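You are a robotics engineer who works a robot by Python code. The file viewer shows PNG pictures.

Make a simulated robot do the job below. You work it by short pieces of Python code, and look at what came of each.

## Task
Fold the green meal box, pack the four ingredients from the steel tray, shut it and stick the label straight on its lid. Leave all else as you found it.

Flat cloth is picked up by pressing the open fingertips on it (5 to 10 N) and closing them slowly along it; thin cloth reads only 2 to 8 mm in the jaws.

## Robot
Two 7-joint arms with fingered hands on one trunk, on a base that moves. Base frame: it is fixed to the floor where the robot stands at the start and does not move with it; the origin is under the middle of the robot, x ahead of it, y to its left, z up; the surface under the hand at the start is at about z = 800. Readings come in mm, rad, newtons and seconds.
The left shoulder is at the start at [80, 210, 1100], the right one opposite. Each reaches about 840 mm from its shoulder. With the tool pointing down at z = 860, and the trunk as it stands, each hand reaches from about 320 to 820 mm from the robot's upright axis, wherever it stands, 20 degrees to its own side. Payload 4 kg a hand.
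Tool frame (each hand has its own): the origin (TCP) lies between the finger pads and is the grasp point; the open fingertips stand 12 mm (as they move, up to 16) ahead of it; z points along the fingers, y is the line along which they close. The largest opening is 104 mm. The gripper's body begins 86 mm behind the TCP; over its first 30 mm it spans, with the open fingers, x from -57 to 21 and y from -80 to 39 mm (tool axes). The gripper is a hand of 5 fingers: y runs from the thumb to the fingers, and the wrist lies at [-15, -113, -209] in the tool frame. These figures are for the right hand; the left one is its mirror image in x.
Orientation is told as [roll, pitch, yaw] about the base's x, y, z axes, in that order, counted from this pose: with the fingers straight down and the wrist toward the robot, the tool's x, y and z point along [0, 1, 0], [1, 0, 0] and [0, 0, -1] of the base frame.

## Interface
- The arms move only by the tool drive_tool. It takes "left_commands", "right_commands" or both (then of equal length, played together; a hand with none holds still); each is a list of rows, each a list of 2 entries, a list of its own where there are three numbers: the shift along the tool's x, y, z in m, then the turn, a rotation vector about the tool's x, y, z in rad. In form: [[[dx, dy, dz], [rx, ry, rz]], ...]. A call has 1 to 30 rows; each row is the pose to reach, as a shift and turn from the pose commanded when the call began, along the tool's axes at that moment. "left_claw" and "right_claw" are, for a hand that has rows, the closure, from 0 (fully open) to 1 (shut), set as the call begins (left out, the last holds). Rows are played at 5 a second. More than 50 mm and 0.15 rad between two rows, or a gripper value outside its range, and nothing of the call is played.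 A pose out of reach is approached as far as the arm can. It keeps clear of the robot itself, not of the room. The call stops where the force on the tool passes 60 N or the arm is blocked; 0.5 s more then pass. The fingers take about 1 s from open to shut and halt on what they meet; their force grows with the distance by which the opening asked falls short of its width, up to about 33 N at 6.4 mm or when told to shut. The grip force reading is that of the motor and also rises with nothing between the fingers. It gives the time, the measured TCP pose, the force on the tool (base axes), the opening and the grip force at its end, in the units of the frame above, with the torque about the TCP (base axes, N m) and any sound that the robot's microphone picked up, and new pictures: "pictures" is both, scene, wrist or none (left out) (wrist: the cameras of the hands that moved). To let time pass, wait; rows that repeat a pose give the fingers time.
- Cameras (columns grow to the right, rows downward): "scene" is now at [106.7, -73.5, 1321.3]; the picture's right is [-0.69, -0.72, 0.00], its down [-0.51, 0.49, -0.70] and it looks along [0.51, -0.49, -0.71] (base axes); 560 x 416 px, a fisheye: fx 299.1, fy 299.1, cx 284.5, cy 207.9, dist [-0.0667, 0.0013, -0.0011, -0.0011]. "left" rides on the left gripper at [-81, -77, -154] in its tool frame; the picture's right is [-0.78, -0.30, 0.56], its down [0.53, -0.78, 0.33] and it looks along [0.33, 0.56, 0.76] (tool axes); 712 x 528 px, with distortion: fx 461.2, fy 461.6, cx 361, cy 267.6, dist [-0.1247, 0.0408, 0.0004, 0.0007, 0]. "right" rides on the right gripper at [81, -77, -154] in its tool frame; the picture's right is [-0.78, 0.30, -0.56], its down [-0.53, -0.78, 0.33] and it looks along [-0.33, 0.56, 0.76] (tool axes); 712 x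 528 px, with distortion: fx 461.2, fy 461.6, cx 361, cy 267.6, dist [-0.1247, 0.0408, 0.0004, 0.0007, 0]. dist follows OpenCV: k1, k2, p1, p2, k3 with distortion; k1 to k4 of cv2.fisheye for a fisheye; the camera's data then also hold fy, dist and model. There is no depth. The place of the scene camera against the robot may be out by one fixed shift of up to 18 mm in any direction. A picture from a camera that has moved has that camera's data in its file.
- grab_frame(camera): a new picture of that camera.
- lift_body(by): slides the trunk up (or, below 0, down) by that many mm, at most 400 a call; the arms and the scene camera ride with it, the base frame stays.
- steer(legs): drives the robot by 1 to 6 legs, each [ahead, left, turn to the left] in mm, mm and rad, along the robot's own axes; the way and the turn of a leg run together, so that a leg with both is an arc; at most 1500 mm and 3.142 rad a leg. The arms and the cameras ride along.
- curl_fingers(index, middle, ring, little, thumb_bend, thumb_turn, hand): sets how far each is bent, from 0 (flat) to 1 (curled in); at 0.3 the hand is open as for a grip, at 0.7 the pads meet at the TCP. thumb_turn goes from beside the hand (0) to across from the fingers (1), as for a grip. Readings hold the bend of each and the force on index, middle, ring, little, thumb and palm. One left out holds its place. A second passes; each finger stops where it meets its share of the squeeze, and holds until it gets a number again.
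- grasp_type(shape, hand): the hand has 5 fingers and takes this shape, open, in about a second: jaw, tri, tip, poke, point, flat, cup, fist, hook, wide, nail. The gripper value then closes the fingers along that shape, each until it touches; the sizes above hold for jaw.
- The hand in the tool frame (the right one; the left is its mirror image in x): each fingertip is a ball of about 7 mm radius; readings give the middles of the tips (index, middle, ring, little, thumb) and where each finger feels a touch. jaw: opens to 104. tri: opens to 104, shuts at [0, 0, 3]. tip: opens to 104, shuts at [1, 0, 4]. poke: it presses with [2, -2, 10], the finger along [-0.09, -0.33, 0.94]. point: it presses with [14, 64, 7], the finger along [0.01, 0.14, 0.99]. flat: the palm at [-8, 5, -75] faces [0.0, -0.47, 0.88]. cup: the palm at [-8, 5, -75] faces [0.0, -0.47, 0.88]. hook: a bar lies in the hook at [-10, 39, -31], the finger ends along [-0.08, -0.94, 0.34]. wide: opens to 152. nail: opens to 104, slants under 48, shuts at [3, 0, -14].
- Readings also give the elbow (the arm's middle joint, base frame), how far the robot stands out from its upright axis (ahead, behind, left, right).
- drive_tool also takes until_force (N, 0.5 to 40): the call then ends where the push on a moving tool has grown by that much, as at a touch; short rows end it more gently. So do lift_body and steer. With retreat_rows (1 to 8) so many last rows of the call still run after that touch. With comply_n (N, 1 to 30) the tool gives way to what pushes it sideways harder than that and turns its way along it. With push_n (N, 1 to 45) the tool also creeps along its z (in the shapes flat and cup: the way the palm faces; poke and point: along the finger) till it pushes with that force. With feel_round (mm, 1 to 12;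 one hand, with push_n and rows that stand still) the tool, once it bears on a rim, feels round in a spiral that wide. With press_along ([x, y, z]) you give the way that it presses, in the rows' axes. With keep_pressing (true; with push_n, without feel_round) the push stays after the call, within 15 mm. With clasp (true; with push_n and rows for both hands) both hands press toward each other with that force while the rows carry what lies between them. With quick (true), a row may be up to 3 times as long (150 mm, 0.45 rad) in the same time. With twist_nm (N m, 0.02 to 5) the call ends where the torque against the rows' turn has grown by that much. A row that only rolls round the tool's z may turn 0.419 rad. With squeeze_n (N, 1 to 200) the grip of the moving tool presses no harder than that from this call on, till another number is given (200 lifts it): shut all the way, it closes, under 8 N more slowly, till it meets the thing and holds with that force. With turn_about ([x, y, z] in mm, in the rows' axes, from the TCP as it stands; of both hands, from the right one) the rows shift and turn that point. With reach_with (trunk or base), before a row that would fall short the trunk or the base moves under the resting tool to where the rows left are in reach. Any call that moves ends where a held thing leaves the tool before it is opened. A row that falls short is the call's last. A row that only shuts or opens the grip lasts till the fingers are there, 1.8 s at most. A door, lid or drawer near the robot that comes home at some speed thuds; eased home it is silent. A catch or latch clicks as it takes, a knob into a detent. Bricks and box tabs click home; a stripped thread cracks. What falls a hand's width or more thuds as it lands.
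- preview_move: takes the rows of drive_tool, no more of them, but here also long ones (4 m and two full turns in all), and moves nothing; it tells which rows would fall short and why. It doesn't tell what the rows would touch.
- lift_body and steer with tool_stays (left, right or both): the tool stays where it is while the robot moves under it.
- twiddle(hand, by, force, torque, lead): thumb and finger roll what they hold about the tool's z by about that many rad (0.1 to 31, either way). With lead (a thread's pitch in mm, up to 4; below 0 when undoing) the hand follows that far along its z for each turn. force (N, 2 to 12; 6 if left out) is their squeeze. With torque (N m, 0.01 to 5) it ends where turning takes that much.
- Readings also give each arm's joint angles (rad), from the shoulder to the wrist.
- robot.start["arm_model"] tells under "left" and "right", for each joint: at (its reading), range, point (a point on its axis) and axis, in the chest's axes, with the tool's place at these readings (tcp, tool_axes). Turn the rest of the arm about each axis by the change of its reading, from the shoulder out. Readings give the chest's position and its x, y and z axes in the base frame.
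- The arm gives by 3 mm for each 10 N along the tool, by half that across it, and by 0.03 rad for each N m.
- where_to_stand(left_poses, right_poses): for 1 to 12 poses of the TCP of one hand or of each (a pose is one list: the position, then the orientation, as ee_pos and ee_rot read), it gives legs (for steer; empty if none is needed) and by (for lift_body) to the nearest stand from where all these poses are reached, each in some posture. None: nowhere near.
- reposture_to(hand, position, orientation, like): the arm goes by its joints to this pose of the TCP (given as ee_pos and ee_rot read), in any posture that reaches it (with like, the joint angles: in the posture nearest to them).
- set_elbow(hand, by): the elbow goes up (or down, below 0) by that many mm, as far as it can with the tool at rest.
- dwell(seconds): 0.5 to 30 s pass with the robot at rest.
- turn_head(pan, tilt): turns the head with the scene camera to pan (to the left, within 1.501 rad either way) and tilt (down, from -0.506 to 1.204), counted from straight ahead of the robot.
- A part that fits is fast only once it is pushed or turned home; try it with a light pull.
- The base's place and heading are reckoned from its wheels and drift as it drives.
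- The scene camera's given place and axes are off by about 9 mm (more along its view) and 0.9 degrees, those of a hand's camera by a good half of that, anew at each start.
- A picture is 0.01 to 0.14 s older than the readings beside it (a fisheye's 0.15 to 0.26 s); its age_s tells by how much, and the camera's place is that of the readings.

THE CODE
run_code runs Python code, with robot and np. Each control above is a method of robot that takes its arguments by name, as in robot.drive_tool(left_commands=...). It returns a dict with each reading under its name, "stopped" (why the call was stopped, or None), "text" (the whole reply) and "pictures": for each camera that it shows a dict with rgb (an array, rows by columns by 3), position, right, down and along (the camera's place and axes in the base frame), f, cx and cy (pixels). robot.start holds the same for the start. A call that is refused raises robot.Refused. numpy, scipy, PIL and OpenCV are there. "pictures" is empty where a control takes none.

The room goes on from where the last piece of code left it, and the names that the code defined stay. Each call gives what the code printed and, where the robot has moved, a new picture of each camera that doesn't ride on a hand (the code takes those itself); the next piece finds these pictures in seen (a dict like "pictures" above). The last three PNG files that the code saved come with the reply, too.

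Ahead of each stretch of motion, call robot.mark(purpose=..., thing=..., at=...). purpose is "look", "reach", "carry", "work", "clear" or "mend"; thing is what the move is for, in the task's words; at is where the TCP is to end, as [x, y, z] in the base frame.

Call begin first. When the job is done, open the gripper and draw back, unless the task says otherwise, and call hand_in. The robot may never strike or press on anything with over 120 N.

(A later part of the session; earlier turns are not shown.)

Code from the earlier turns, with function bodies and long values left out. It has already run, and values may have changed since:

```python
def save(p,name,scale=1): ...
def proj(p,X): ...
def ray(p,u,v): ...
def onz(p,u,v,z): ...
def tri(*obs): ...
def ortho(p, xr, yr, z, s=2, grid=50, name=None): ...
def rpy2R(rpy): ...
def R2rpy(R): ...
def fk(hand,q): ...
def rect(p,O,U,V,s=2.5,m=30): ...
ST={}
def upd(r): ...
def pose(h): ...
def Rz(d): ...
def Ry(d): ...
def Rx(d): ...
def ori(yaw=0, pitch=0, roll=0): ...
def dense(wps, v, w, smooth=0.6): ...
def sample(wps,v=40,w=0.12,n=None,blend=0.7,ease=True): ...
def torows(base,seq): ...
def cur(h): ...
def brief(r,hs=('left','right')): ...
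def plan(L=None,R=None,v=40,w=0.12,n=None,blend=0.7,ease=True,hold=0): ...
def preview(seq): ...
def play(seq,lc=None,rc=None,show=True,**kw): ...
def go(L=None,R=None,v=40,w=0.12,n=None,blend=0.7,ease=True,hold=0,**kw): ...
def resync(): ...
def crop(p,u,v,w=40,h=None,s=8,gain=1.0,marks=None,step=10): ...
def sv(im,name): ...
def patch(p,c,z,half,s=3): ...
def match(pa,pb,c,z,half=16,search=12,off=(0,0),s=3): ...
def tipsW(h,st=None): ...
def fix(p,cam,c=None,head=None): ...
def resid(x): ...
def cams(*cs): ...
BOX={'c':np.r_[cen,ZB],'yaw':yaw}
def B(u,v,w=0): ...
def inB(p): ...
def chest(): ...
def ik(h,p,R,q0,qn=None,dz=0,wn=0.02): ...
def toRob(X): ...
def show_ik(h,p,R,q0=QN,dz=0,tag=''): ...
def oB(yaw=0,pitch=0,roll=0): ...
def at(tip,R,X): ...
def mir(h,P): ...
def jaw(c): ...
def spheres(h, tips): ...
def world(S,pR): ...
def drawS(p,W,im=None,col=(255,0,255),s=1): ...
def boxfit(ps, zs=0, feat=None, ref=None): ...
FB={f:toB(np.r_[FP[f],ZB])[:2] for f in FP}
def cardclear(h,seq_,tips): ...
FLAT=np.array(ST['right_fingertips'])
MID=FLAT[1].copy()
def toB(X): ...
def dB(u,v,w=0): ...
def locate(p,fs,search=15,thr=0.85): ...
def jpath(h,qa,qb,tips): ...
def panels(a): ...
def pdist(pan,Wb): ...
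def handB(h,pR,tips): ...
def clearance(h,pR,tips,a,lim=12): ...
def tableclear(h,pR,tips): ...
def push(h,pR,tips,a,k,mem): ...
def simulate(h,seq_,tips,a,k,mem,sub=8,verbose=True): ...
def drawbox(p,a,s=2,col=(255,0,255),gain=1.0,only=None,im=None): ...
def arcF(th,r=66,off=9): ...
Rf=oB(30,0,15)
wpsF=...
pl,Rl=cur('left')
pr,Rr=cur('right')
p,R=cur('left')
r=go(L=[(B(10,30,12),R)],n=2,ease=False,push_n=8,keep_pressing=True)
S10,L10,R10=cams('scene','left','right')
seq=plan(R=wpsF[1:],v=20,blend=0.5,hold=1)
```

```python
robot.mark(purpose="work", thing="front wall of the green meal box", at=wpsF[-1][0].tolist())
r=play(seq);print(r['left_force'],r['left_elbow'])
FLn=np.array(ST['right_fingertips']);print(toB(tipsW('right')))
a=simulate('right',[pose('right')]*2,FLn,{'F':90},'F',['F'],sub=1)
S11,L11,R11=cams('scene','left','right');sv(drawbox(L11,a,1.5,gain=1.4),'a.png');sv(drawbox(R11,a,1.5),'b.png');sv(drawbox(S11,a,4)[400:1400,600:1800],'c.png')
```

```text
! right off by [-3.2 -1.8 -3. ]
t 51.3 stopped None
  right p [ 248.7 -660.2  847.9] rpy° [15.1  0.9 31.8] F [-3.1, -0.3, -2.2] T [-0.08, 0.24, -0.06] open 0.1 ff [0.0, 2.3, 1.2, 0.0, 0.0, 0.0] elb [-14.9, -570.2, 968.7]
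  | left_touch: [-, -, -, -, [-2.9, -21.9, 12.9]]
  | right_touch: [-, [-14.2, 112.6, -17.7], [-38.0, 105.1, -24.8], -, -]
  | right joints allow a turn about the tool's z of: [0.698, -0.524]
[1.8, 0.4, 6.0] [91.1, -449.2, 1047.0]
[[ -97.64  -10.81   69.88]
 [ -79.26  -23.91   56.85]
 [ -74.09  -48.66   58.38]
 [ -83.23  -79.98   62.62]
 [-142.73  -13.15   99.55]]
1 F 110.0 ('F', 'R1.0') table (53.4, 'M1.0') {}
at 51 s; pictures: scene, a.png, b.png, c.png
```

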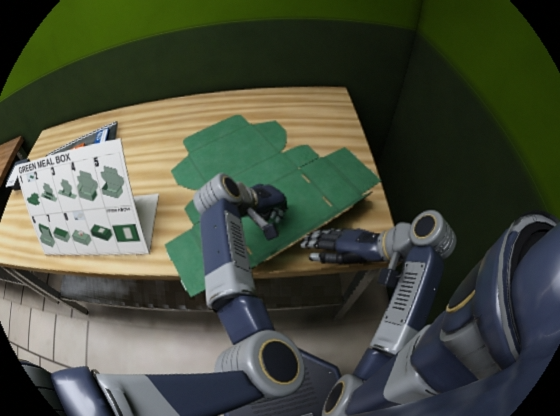

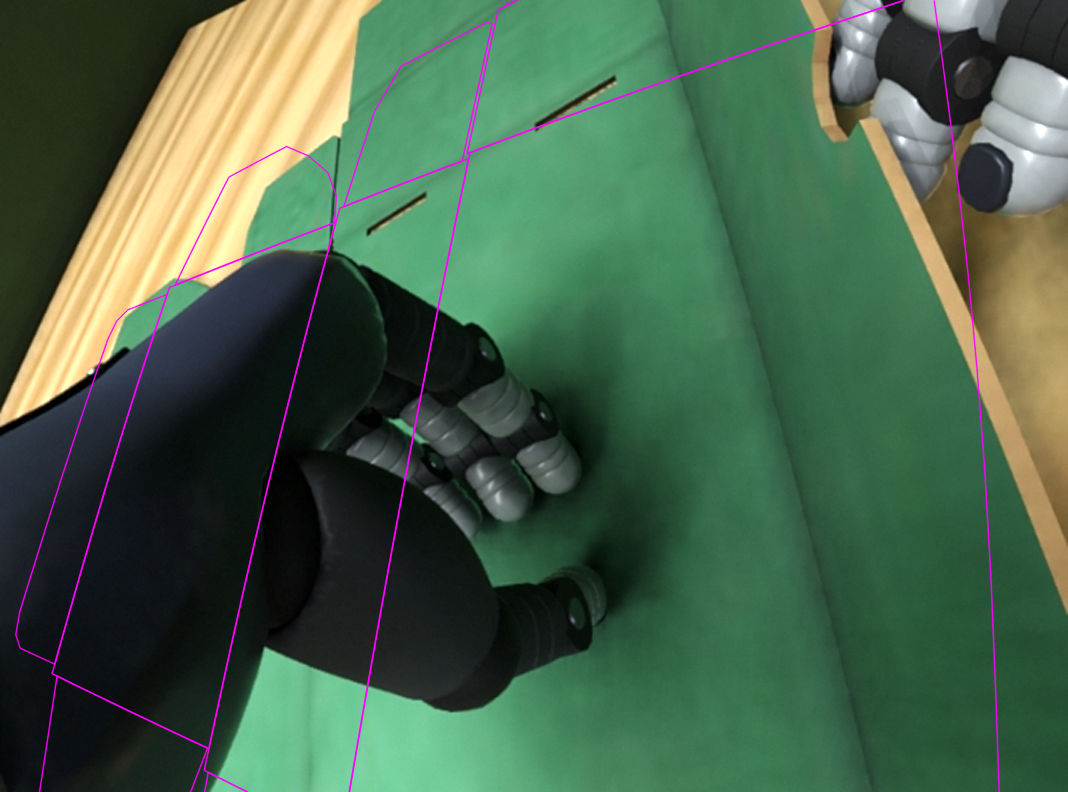

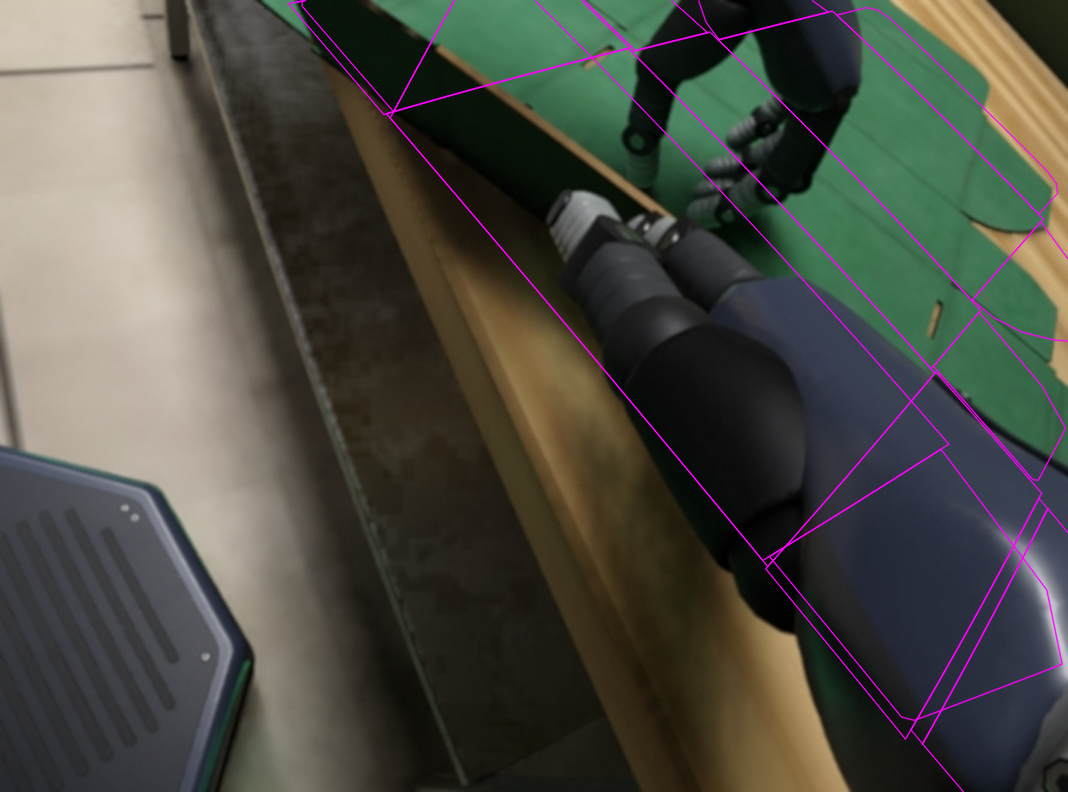

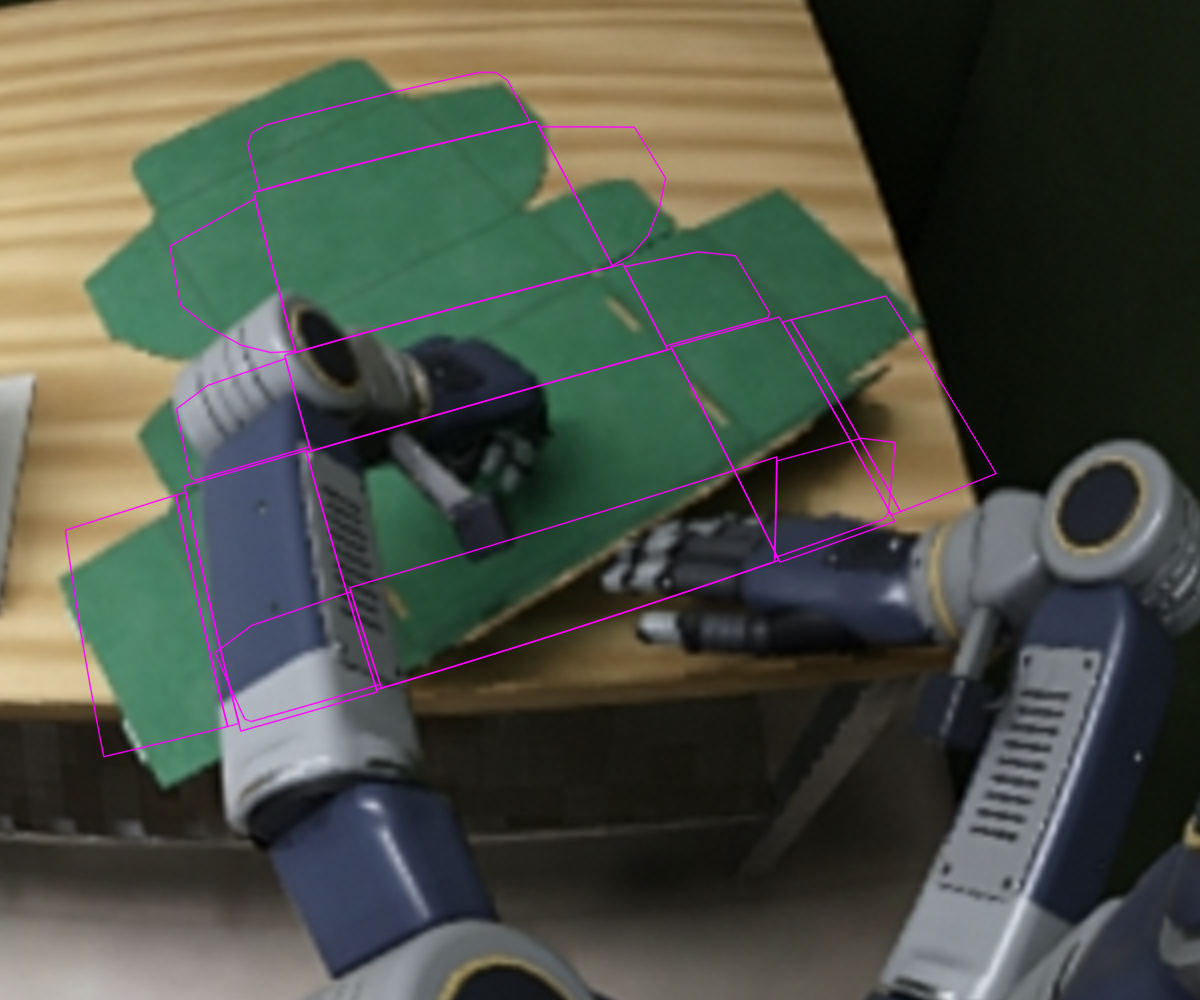

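```python
BOXa=dict(BOX)
# rough guess from two slots in the head picture
A1=onz(S11,(600+623)/4-.4,(400+313)/4-.4,803);A2=onz(S11,(600+713)/4-.4,(400+406)/4-.4,803)
T1=onz(S11,(600+85)/4,(400+287)/4,803);T2=onz(S11,(600+780)/4,(400+190)/4,803)
def rigid(Pb,Pw):
    A=np.array(Pb,float);Bq=np.array(Pw,float)[:,:2];a=A-A.mean(0);b=Bq-Bq.mean(0)
    th=np.degrees(np.arctan2((a[:,0]*b[:,1]-a[:,1]*b[:,0]).sum(),(a*b).sum()));t=Bq.mean(0)-Rz(th)[:2,:2]@A.mean(0)
    BOX['c']=np.r_[t,803.];BOX['yaw']=th;print(BOX,np.linalg.norm(Bq-A@Rz(th)[:2,:2].T-t,axis=1))
rigid([(46,-121.5),(-46,-121.5),(305.5,190),(81,-298.5)],[A1,A2,T1,T2])
def apply(t,th): BOX['c']=B(t[0],t[1]);BOX['yaw']+=th
fs=[f for f in FB if f not in('notch','eLf','eRf','gLf','gRf')]
for p in(S11,L11,R11): o=locate(p,fs,search=12,thr=0.88)
print(toB(tipsW('left')),toB(tipsW('right')),sep='\n')
a=simulate('right',[pose('right')]*2,FLn,{'F':30},'F',['F'],sub=1)
sv(drawbox(L11,a,1.5,gain=1.4),'a.png');sv(drawbox(R11,a,1.5),'b.png');sv(drawbox(S11,a,4)[400:1400,600:1800],'c.png')
```

```text
{'c': array([ 469.06, -594.27,  803.  ]), 'yaw': np.float64(17.245297431834224)} [4.57 0.77 1.68 2.52]
14 shift [4.08 2.2 ] turn -0.38 res 2.1
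5 shift [3.64 2.17] turn -0.44 res 0.6
5 shift [-0.18 -0.15] turn -0.15 res 2.4
[[-22.81  23.18   8.76]
 [ -5.27  25.14   8.79]
 [ 11.71  30.15  13.22]
 [ 25.82  31.33  24.65]
 [-23.29  56.85   9.24]]
[[-137.98   32.28   69.88]
 [-123.8    14.72   56.85]
 [-125.5   -10.51   58.38]
 [-142.73  -38.21   62.62]
 [-182.04   42.18   99.55]]
1 F 30 None table (53.4, 'M1.0') {}
at 51 s; pictures: a.png, b.png, c.png
```

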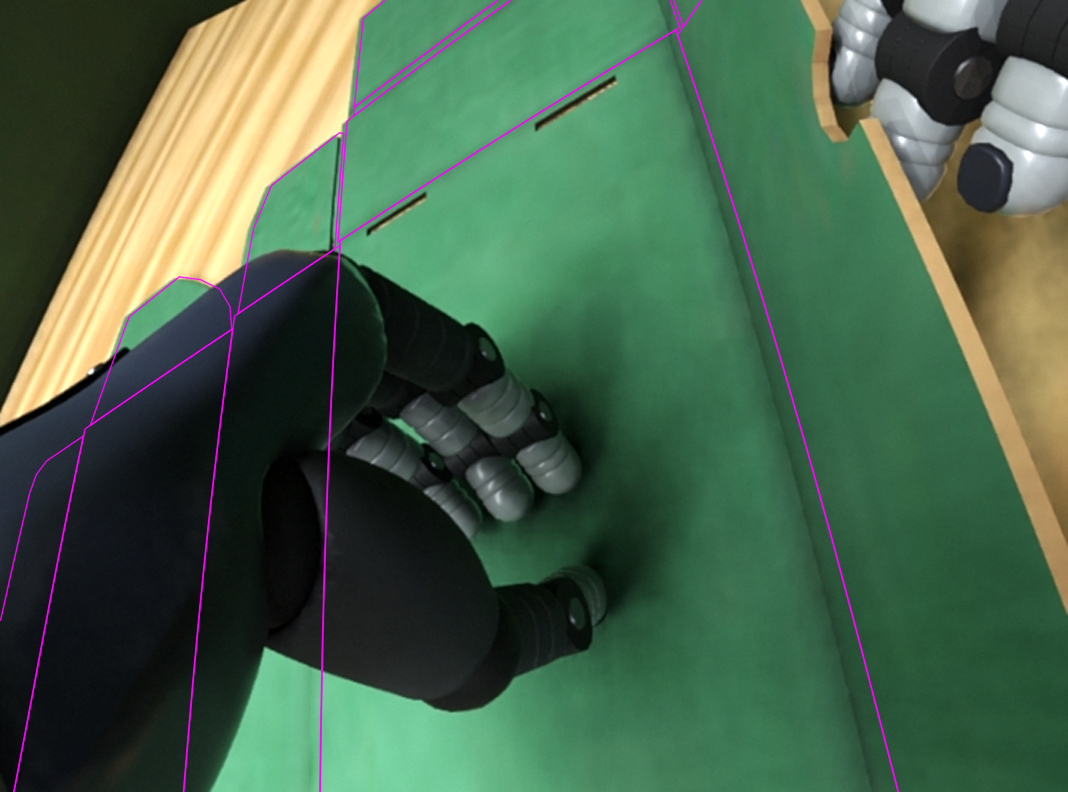

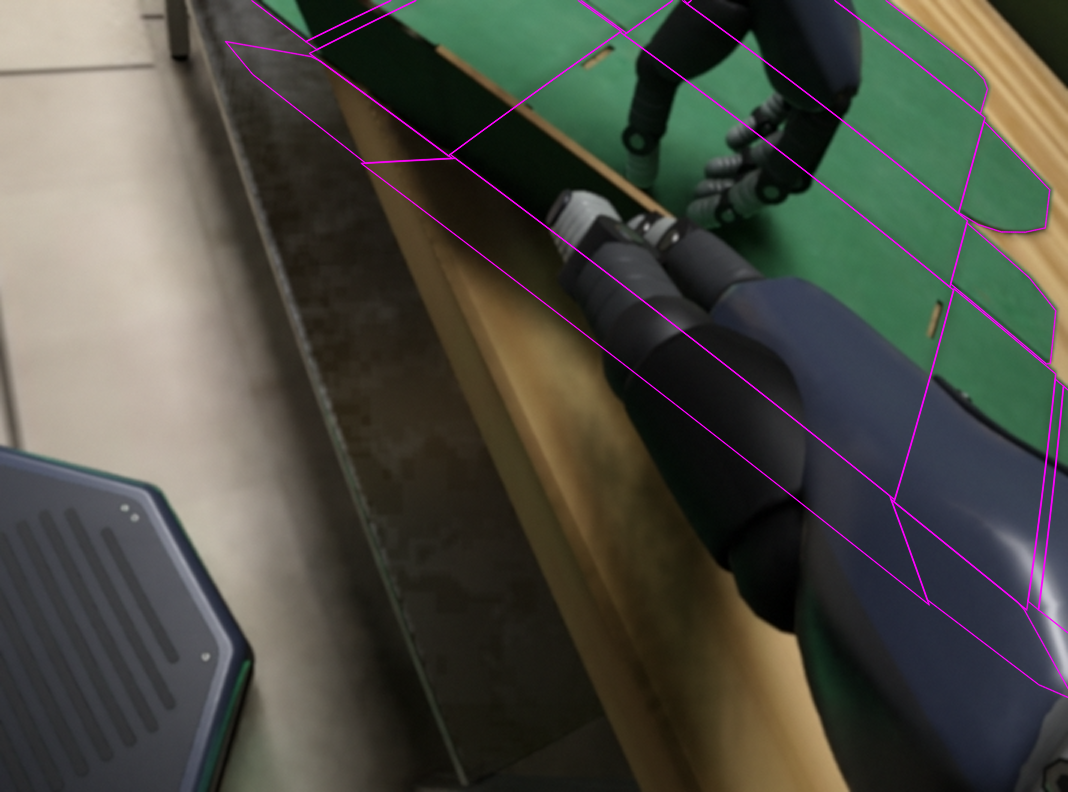

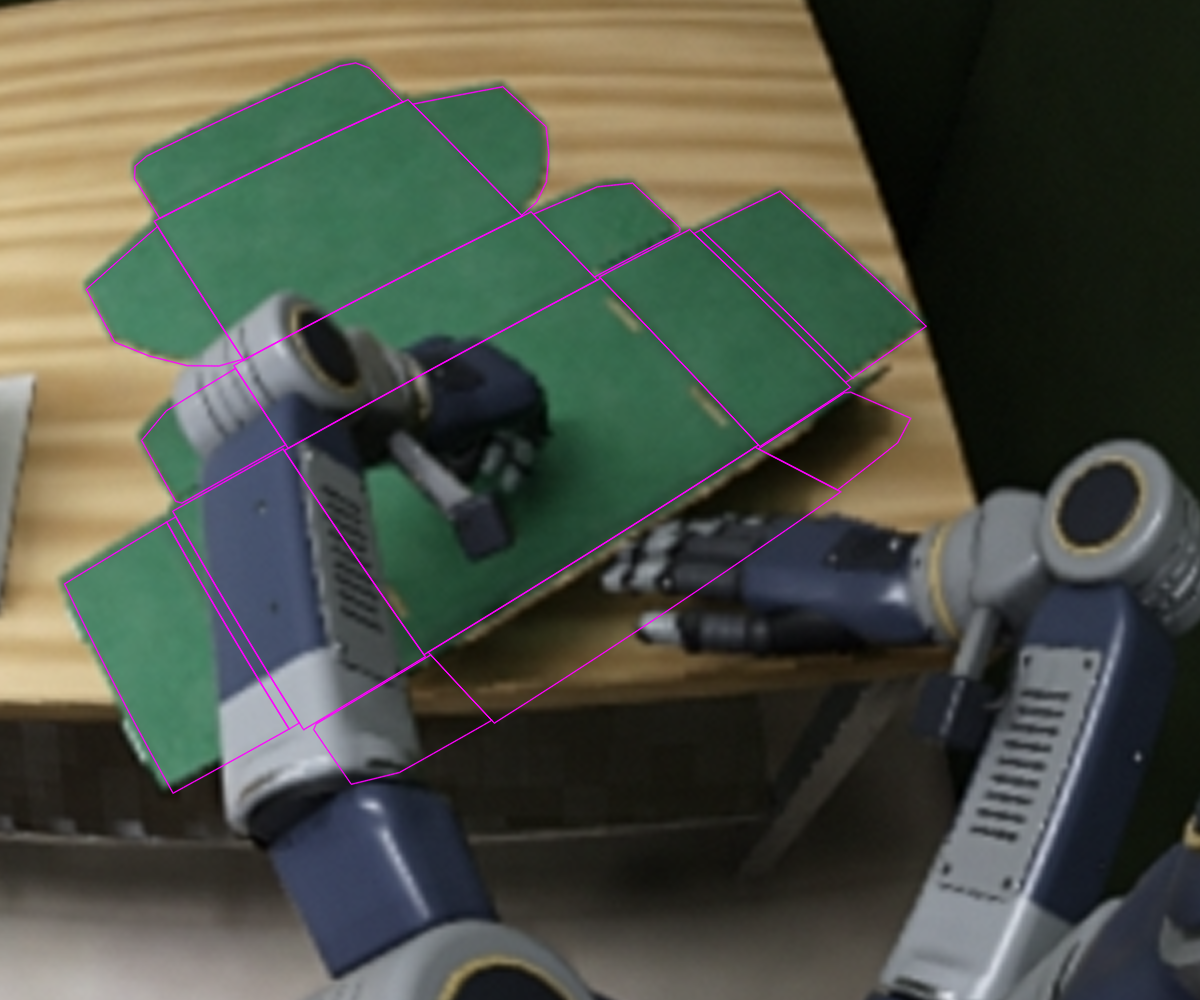

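```python
apply((3.3,1.8),-0.35)
robot.mark(purpose="work", thing="front wall of the green meal box", at=B(-170,-10,45).tolist())
resync();p,R=pose('left')
r=go(L=[(p,R)],n=4,push_n=22,keep_pressing=True)
FLAT_L=FLAT.copy()
Rf2=pose('right')[1]
print(np.degrees(R2rpy(Rf2)))
wps=[at(MID,Rf2,B(arcF(t,68)[0],20,arcF(t,68)[1])) for t in(68,80,95,110)]
simulate('right',[pose('right')]+wps,FLAT,{'F':55},'F',['F','eFL','eFR']);
print(clearance('left',pose('left'),jaw(.82),{'F':115},40))
```

```text
t 52.6 stopped None
  left p [ 437.5 -563.3  815.7] rpy° [  0.2   0.1 -58.6] F [0.9, 1.2, 22.0] T [0.25, 0.26, -0.06] open 19.1 ff [4.4, 0.0, 0.1, 0.1, 17.8, 0.1] elb [94.3, -452.1, 1046.8]
  | left_mean force: [1.24, 1.71, 20.19]
  | left_touch: [[-9.6, 17.7, 11.9], -, -, -, [-3.3, -23.7, 11.9]]
  | right_mean force: [-2.25, -1.25, -2.3]
  | right_touch: [-, [-13.6, 111.0, -24.0], -, -, -]
  | left joints allow a turn about the tool's z of: [1.222, -2.269]
[14.9   0.8  31.68]
1 F 68.0 ('F', 'M1.0') table (53.8, 'R1.0') {}
2 F 80.0 ('F', 'M1.0') table (59.5, 'R1.0') {}
3 F 95.0 ('F', 'M1.0') table (62.6, 'R1.0') {}
4 F 110.0 ('F', 'M1.0') table (61.1, 'R1.0') {}
{'base': (1.7, 'M1.0'), 'F': (-10.1, 'T0.3'), 'eFL': (30.3, 'T0.3')}
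at 53 s; pictures: scene
```

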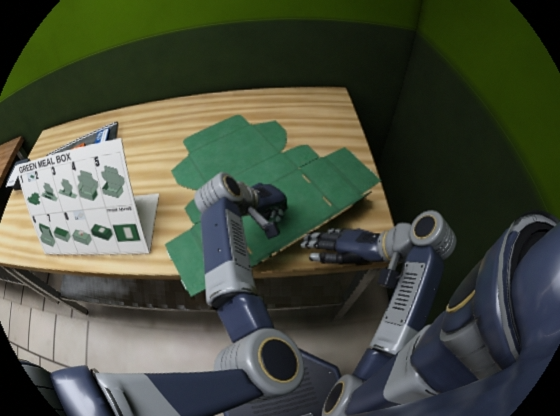

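```python
wps=[at(MID,Rf2,B(arcF(t,68)[0],20,arcF(t,68)[1])) for t in(70,82,94,104)]
r=go(R=wps,v=14,blend=0.5,hold=3)
print(toB(tipsW('right')))
S12,L12,R12=cams('scene','left','right')
for p in(S12,L12,R12): o=locate(p,fs,search=12,thr=0.88)
a={'F':102}
sv(drawbox(L12,a,1.5,gain=1.4),'a.png');sv(drawbox(R12,a,1.5),'b.png');sv(drawbox(S12,a,4)[400:1400,600:1800],'c.png')
```

```text
! right off by [-0.1  1.7  3.3]
t 54.7 stopped None
  right p [ 292.3 -637.3  858.1] rpy° [14.7  0.4 32.1] F [-3.4, 0.0, -0.1] T [-0.03, -0.03, 0.04] open 0.1 ff [0.0, 4.3, 0.0, 0.1, 0.1, 0.1] elb [-8.3, -604.5, 958.8]
  | left_mean force: [1.18, 2.74, 21.66]
  | left_touch: [[-10.0, 17.2, 11.9], -, -, -, [-3.6, -21.6, 12.3]]
  | right_mean force: [-3.04, -0.89, -0.83]
  | right_touch: [-, [-13.7, 115.2, -19.4], -, -, -]
  | right joints allow a turn about the tool's z of: [1.396, -3.142]
[[ -93.48   39.41   80.81]
 [ -78.22   22.26   71.21]
 [ -84.11   -1.59   65.65]
 [ -96.47  -32.55   74.71]
 [-137.92   48.93  110.04]]
13 shift [0.73 0.31] turn 0.01 res 1.7
4 shift [-1.5   1.18] turn -0.02 res 0.5
5 shift [-2.82 -3.86] turn 0.43 res 1.1
at 55 s; pictures: scene, a.png, b.png, c.png
```

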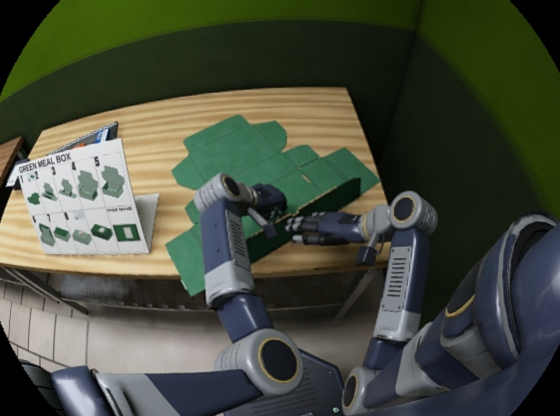

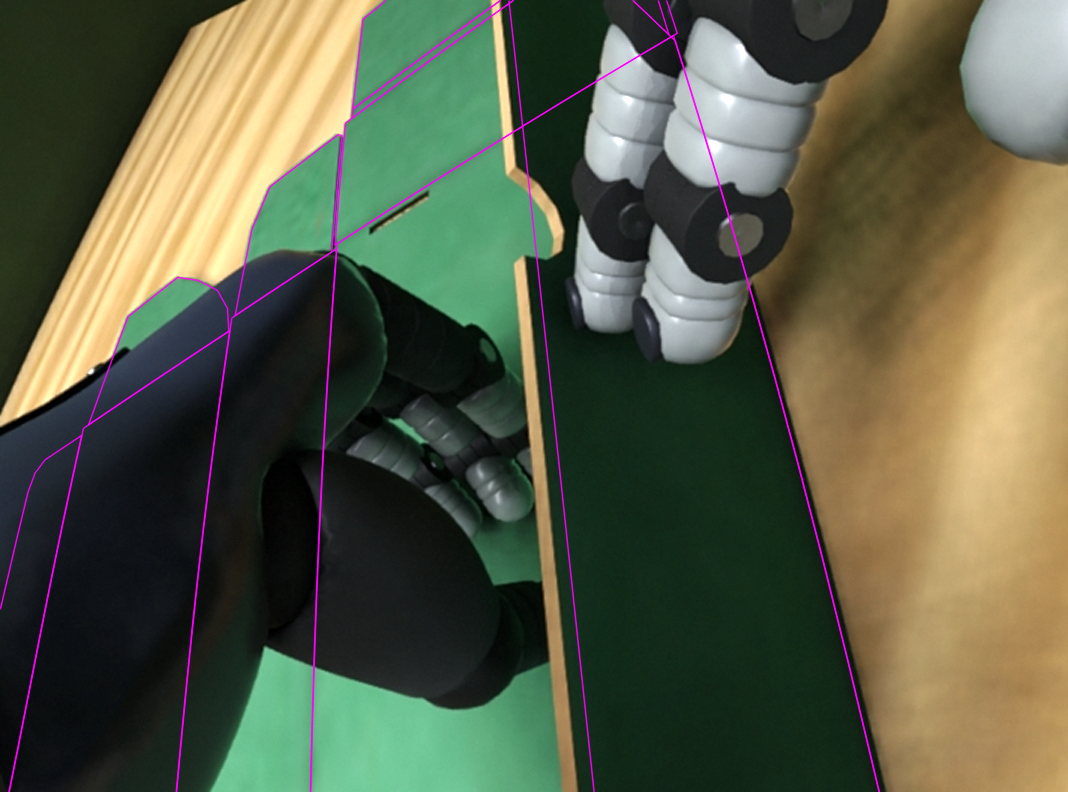

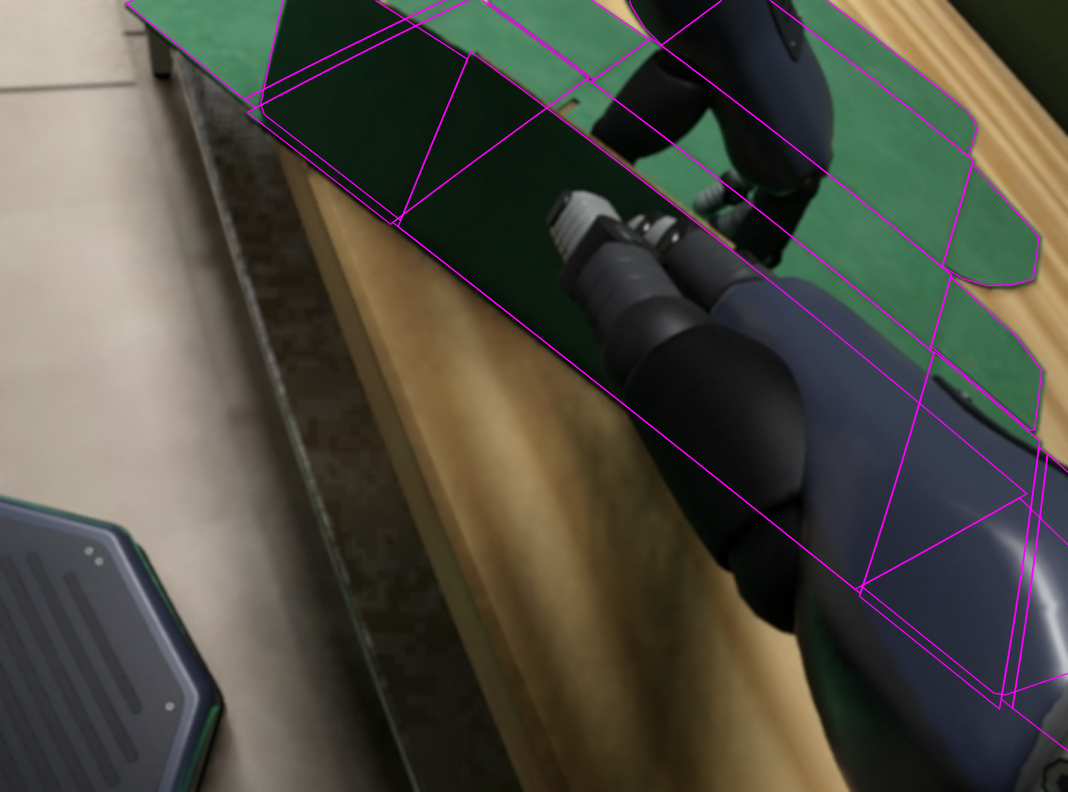

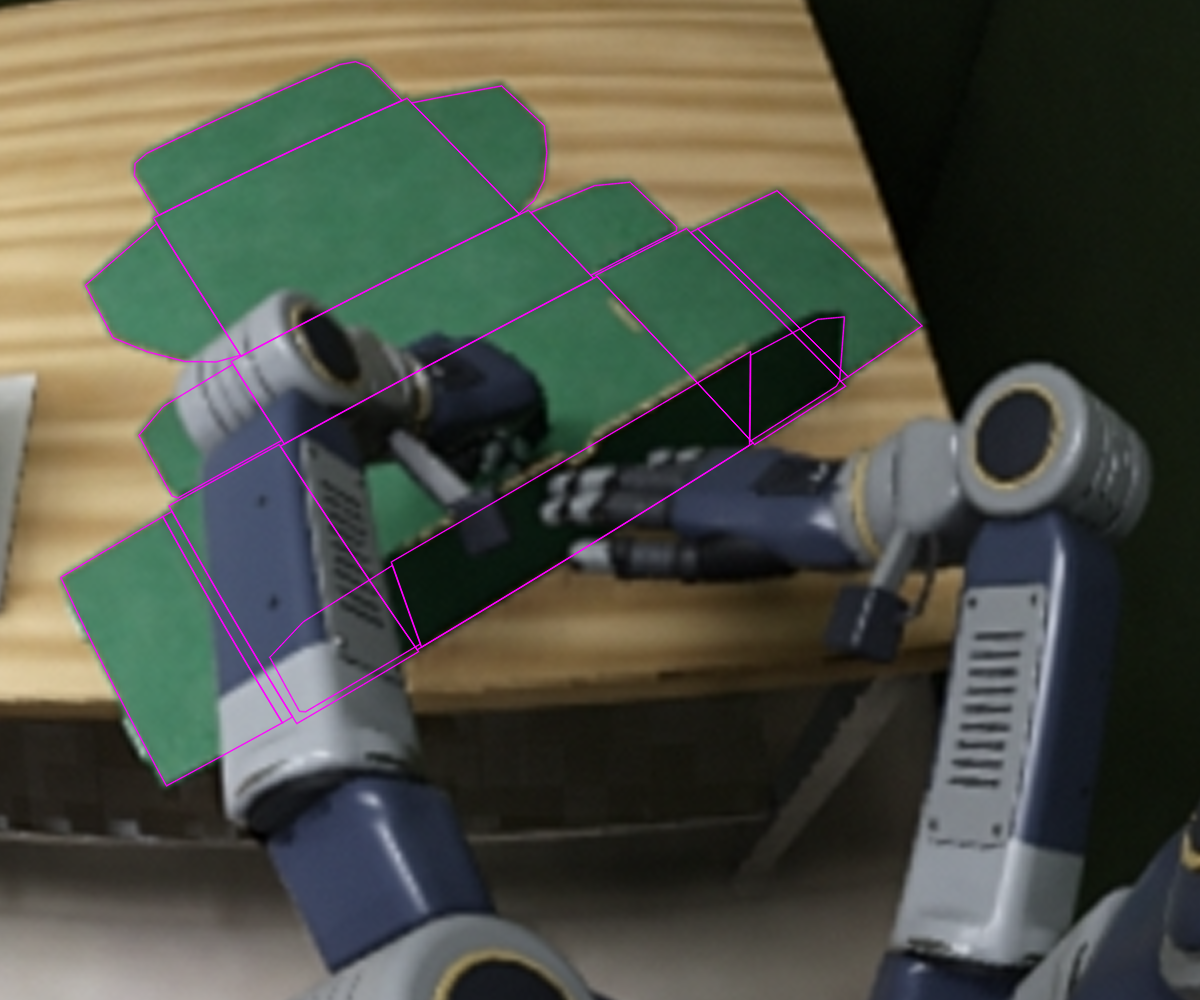

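```python
robot.mark(purpose="clear", thing="front wall of the green meal box", at=at(MID,Rf2,B(-150,-20,55))[0].tolist())
r=go(R=[at(MID,Rf2,B(-118,15,62)),at(MID,Rf2,B(-150,-20,55))],v=25,hold=2)
print(toB(tipsW('right')))
S13,L13,R13=cams('scene','left','right')
def edgeang(p,u,v,u0=-86.5,r=83):
    # angle of a wall whose top edge shows at this pixel
    pb=inB(p);d=ray(pb,u,v);o=pb['position']-[u0,0,-1.5]
    A=d[0]**2+d[2]**2;Bq=o[0]*d[0]+o[2]*d[2];C=o[0]**2+o[2]**2-r*r;D=Bq*Bq-A*C
    if D<0:return None
    return [np.degrees(np.arctan2((o+t*d)[2],(o+t*d)[0]*np.sign(u0))) for t in((-Bq-np.sqrt(D))/A,(-Bq+np.sqrt(D))/A)]
print(edgeang(L12,533/1.5,450/1.5))
a={'F':80}
sv(drawbox(L13,a,1.5,gain=1.4),'a.png');sv(drawbox(R13,a,1.5),'b.png');sv(drawbox(S13,a,4)[400:1400,600:1800],'c.png')
```

```text
t 57.0 stopped None
  right p [ 237.8 -696.5  843.8] rpy° [14.8  0.3 31.7] F [0.2, 0.5, -0.3] T [-0.03, 0.02, 0.02] open 0.1 ff [0.0, 0.0, 0.0, 0.1, 0.0, 0.1] elb [-5.4, -590.2, 964.4]
  | left_mean force: [0.84, 3.27, 21.68]
  | left_touch: [[-10.4, 18.2, 12.2], -, -, -, [-3.7, -21.3, 12.2]]
  | right_mean force: [0.18, -0.2, -0.26]
  | right joints allow a turn about the tool's z of: [1.222, -0.349]
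[[-162.68   -2.01   66.72]
 [-147.41  -20.41   56.06]
 [-152.55  -42.48   51.22]
 [-166.1   -73.93   60.43]
 [-207.11    7.7    95.91]]
[np.float64(105.51982563207227), np.float64(-171.6409195060961)]
at 57 s; pictures: scene, a.png, b.png, c.png
```

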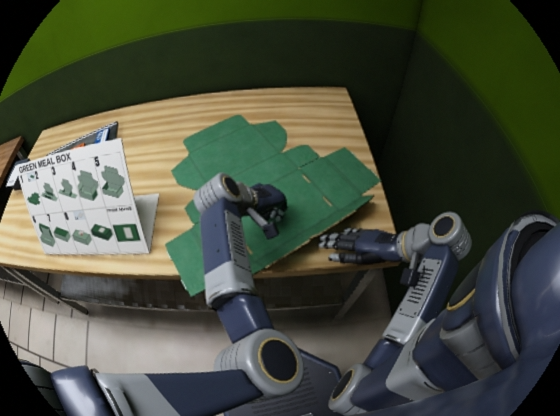

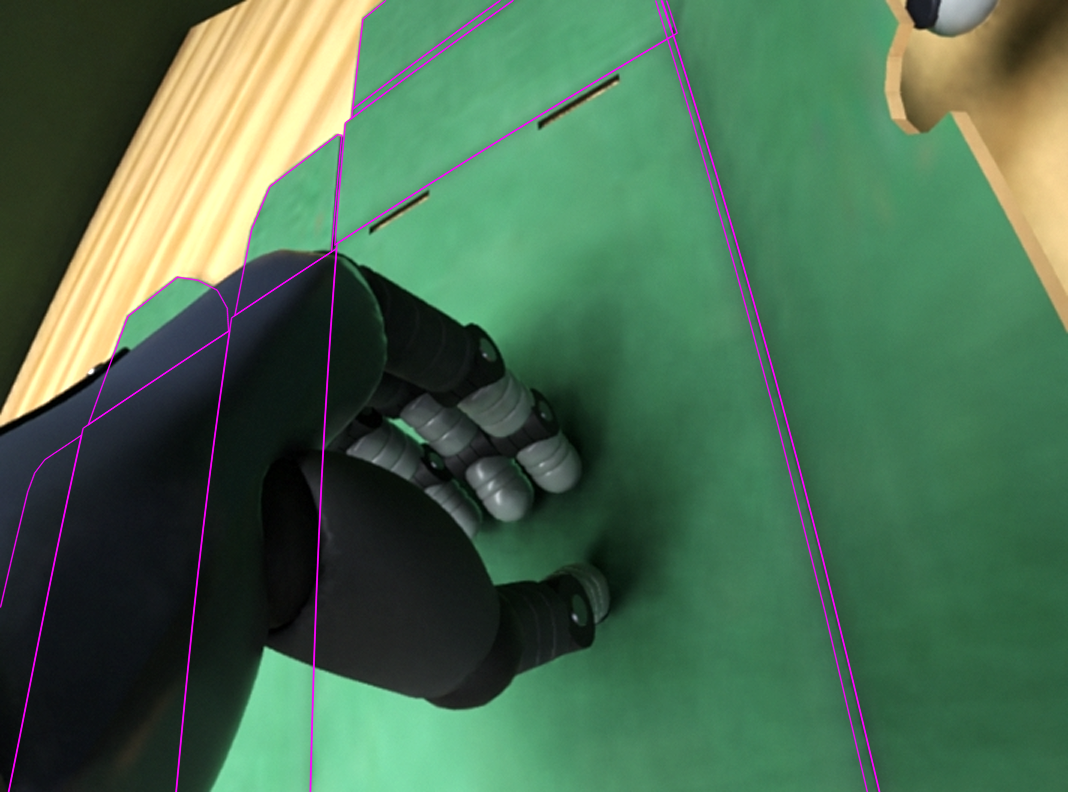

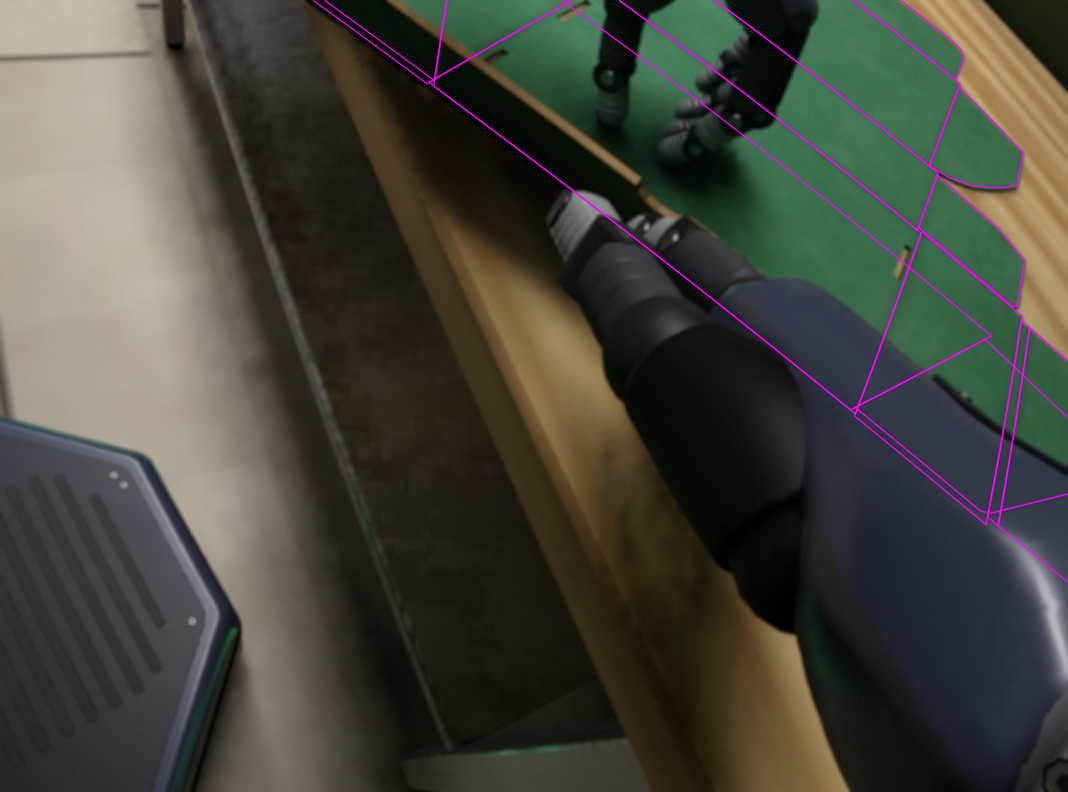

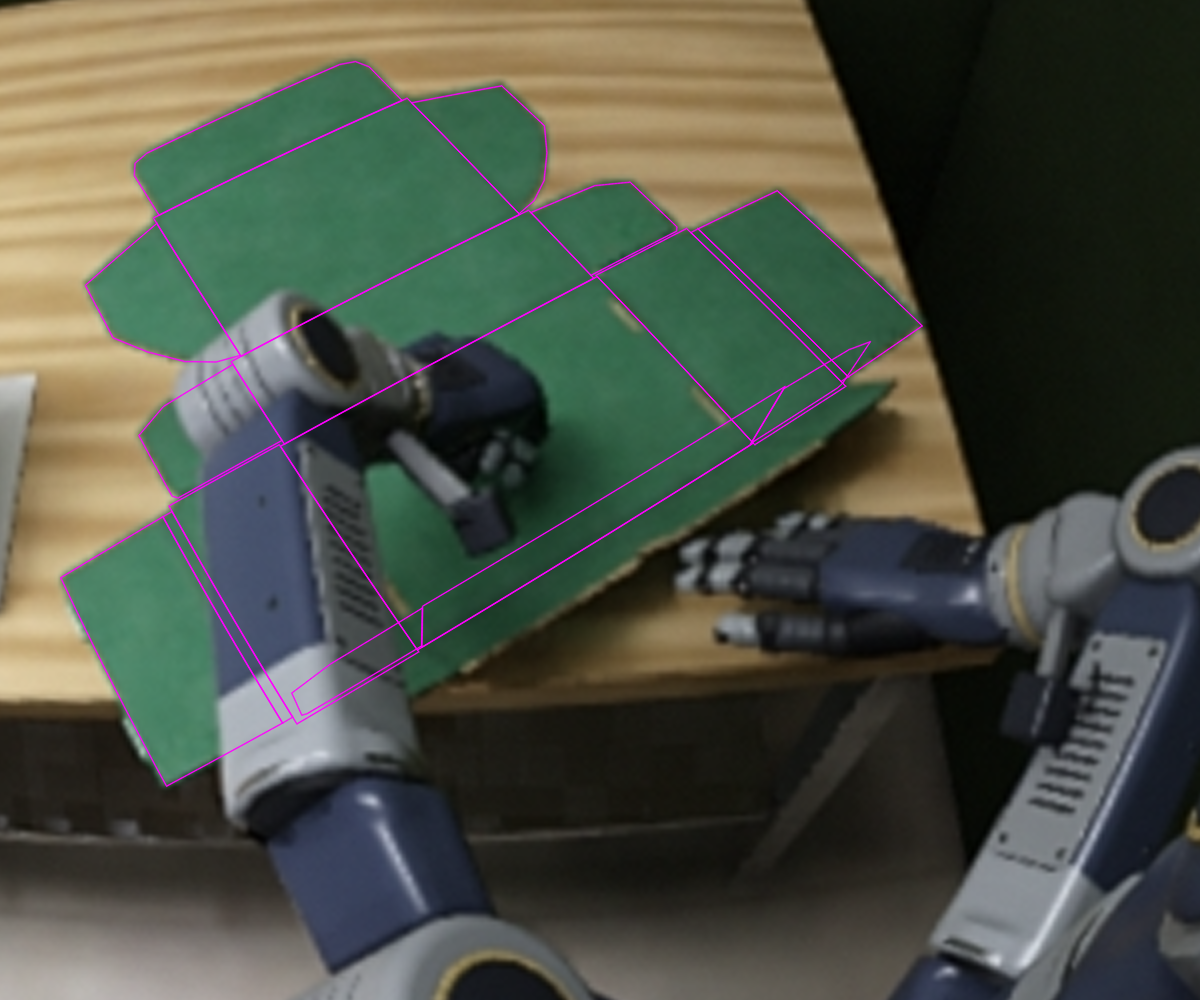

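```python
print(edgeang(L13,1020/1.5,230/1.5),edgeang(R13,540/1.5,107/1.5),edgeang(S13,(600+660)/4-.4,(400+545)/4-.4))
```

```text
[np.float64(52.96637377926825), np.float64(-30.10273366236713)] [np.float64(51.579030768272204), np.float64(-158.137141483406)] [np.float64(53.032952479296966), np.float64(-94.56302924515514)]
at 57 s; pictures: none, as the robot has not moved
```

```python
def hh(h1,pR1,t1,h2,pR2,t2):
    S1,l1=spheres(h1,t1);S2,l2=spheres(h2,t2);A=world(S1,pR1);Bq=world(S2,pR2)
    d=np.linalg.norm(A[:,None,:3]-Bq[None,:,:3],axis=-1)-A[:,None,3]-Bq[None,:,3];i,j=np.unravel_index(d.argmin(),d.shape);return round(float(d[i,j]),1),l1[i],l2[j]
RL=pose('left')[1]
holdL=(B(42,25,12),RL)
print([clearance('left',holdL,jaw(.82),{'F':t},25) for t in(110,125,140,150)])
Rf3=oB(12,-10,8)
wps=[at(MID,Rf2,B(arcF(55,66)[0],-5,arcF(55,66)[1]))]+[at(MID,R_,B(arcF(t,66)[0],-18,arcF(t,66)[1])) for t,R_ in((75,Rf2),(95,Rf2),(112,oB(13,-4,12)),(128,Rf3),(142,Rf3))]
simulate('right',[pose('right')]+wps,FLAT,{'F':52},'F',['F','eFL','eFR']);
print([hh('left',holdL,jaw(.82),'right',w_,FLAT) for w_ in wps])
```

```text
[{'base': (1.0, 'M1.0'), 'K': (10.9, 'R1.0')}, {'base': (1.0, 'M1.0'), 'K': (10.9, 'R1.0')}, {'base': (1.0, 'M1.0'), 'K': (10.9, 'R1.0')}, {'base': (1.0, 'M1.0'), 'K': (10.9, 'R1.0')}]
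1 F 55.0 ('F', 'M1.0') table (43.0, 'R1.0') {}
2 F 75.0 ('F', 'M1.0') table (55.5, 'R1.0') {}
3 F 95.0 ('F', 'M1.0') table (60.6, 'R1.0') {}
4 F 112.0 ('F', 'M1.0') table (59.6, 'M1.0') {}
5 F 128.0 ('F', 'M1.0') table (52.5, 'M1.0') {}
6 F 142.0 ('F', 'M1.0') table (42.7, 'M1.0') {}
[(126.9, 'cam', 'I1.0'), (115.3, 'cam', 'I1.0'), (99.5, 'cam', 'T1.0'), (84.7, 'cam', 'T1.0'), (75.6, 'cam', 'T1.0'), (67.8, 'palm', 'M1.0')]
at 57 s; pictures: none, as the robot has not moved
```

```python
robot.mark(purpose="reach", thing="base of the green meal box", at=holdL[0].tolist())
resync();p,R=pose('left')
r=go(L=[(p+[0,0,12],R),(B(40,25,24),RL),(B(42,25,15),RL)],R=[at(MID,Rf2,B(-142,-8,48))],v=28,show=False)
r=go(L=[(B(42,25,13),RL)],n=3,ease=False,push_n=20,keep_pressing=True)
robot.mark(purpose="work", thing="front wall of the green meal box", at=wps[-1][0].tolist())
r=go(R=wps,v=18,blend=0.5,hold=3)
print(toB(tipsW('right')))
S14,L14,R14=cams('scene','left','right')
for p in(S14,L14,R14): o=locate(p,fs,search=12,thr=0.88)
a={'F':140}
sv(drawbox(L14,a,1.5,gain=1.4),'a.png');sv(drawbox(R14,a,1.5),'b.png');sv(drawbox(S14,a,4)[400:1400,600:1800],'c.png')
```

```text
! left off by [-3.1 -1.6 -3.9]
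  ! left off by [-3.6 -1.8 -1.7]
t 59.5 stopped None
  left p [ 501.  -557.2  814.3] rpy° [ -0.3   0.2 -58.5] F [-7.9, -0.2, 21.7] T [0.26, 0.46, 0.13] open 20.5 ff [2.8, 0.0, 0.0, 0.1, 19.9, 0.1] elb [160.3, -441.6, 1068.8]
  | left_touch: [[-9.6, 17.9, 12.5], -, -, -, [-5.9, -20.7, 11.8]]
  | left joints allow a turn about the tool's z of: [0.698, -1.92]
t 62.2 stopped None
  right p [ 337.5 -664.2  850.6] rpy° [ 7.8  9.5 28.8] F [-7.8, -1.8, 5.0] T [0.18, -0.44, 0.02] open 0.1 ff [0.0, 8.3, 0.1, 0.1, 0.0, 0.0] elb [22.8, -666.1, 953.2]
  | left_mean force: [1.69, 0.95, 19.53]
  | left_touch: [[-10.1, 19.7, 11.7], -, -, -, [-4.1, -21.5, 12.3]]
  | right_mean force: [-7.2, -2.63, 3.6]
  | right_touch: [-, [-14.7, 113.9, -20.2], -, -, -]
  | right joints allow a turn about the tool's z of: [1.571, -3.142]
[[-54.43  -1.09  56.83]
 [-41.82 -20.84  47.39]
 [-47.74 -43.98  47.82]
 [-60.29 -72.18  62.64]
 [-94.36  15.18  89.39]]
11 shift [3.59 0.28] turn 0.67 res 1.7
4 shift [2.45 1.  ] turn 0.68 res 1.6
5 shift [-1.58 -2.52] turn 1.37 res 2.9
at 62 s; pictures: scene, a.png, b.png, c.png
```

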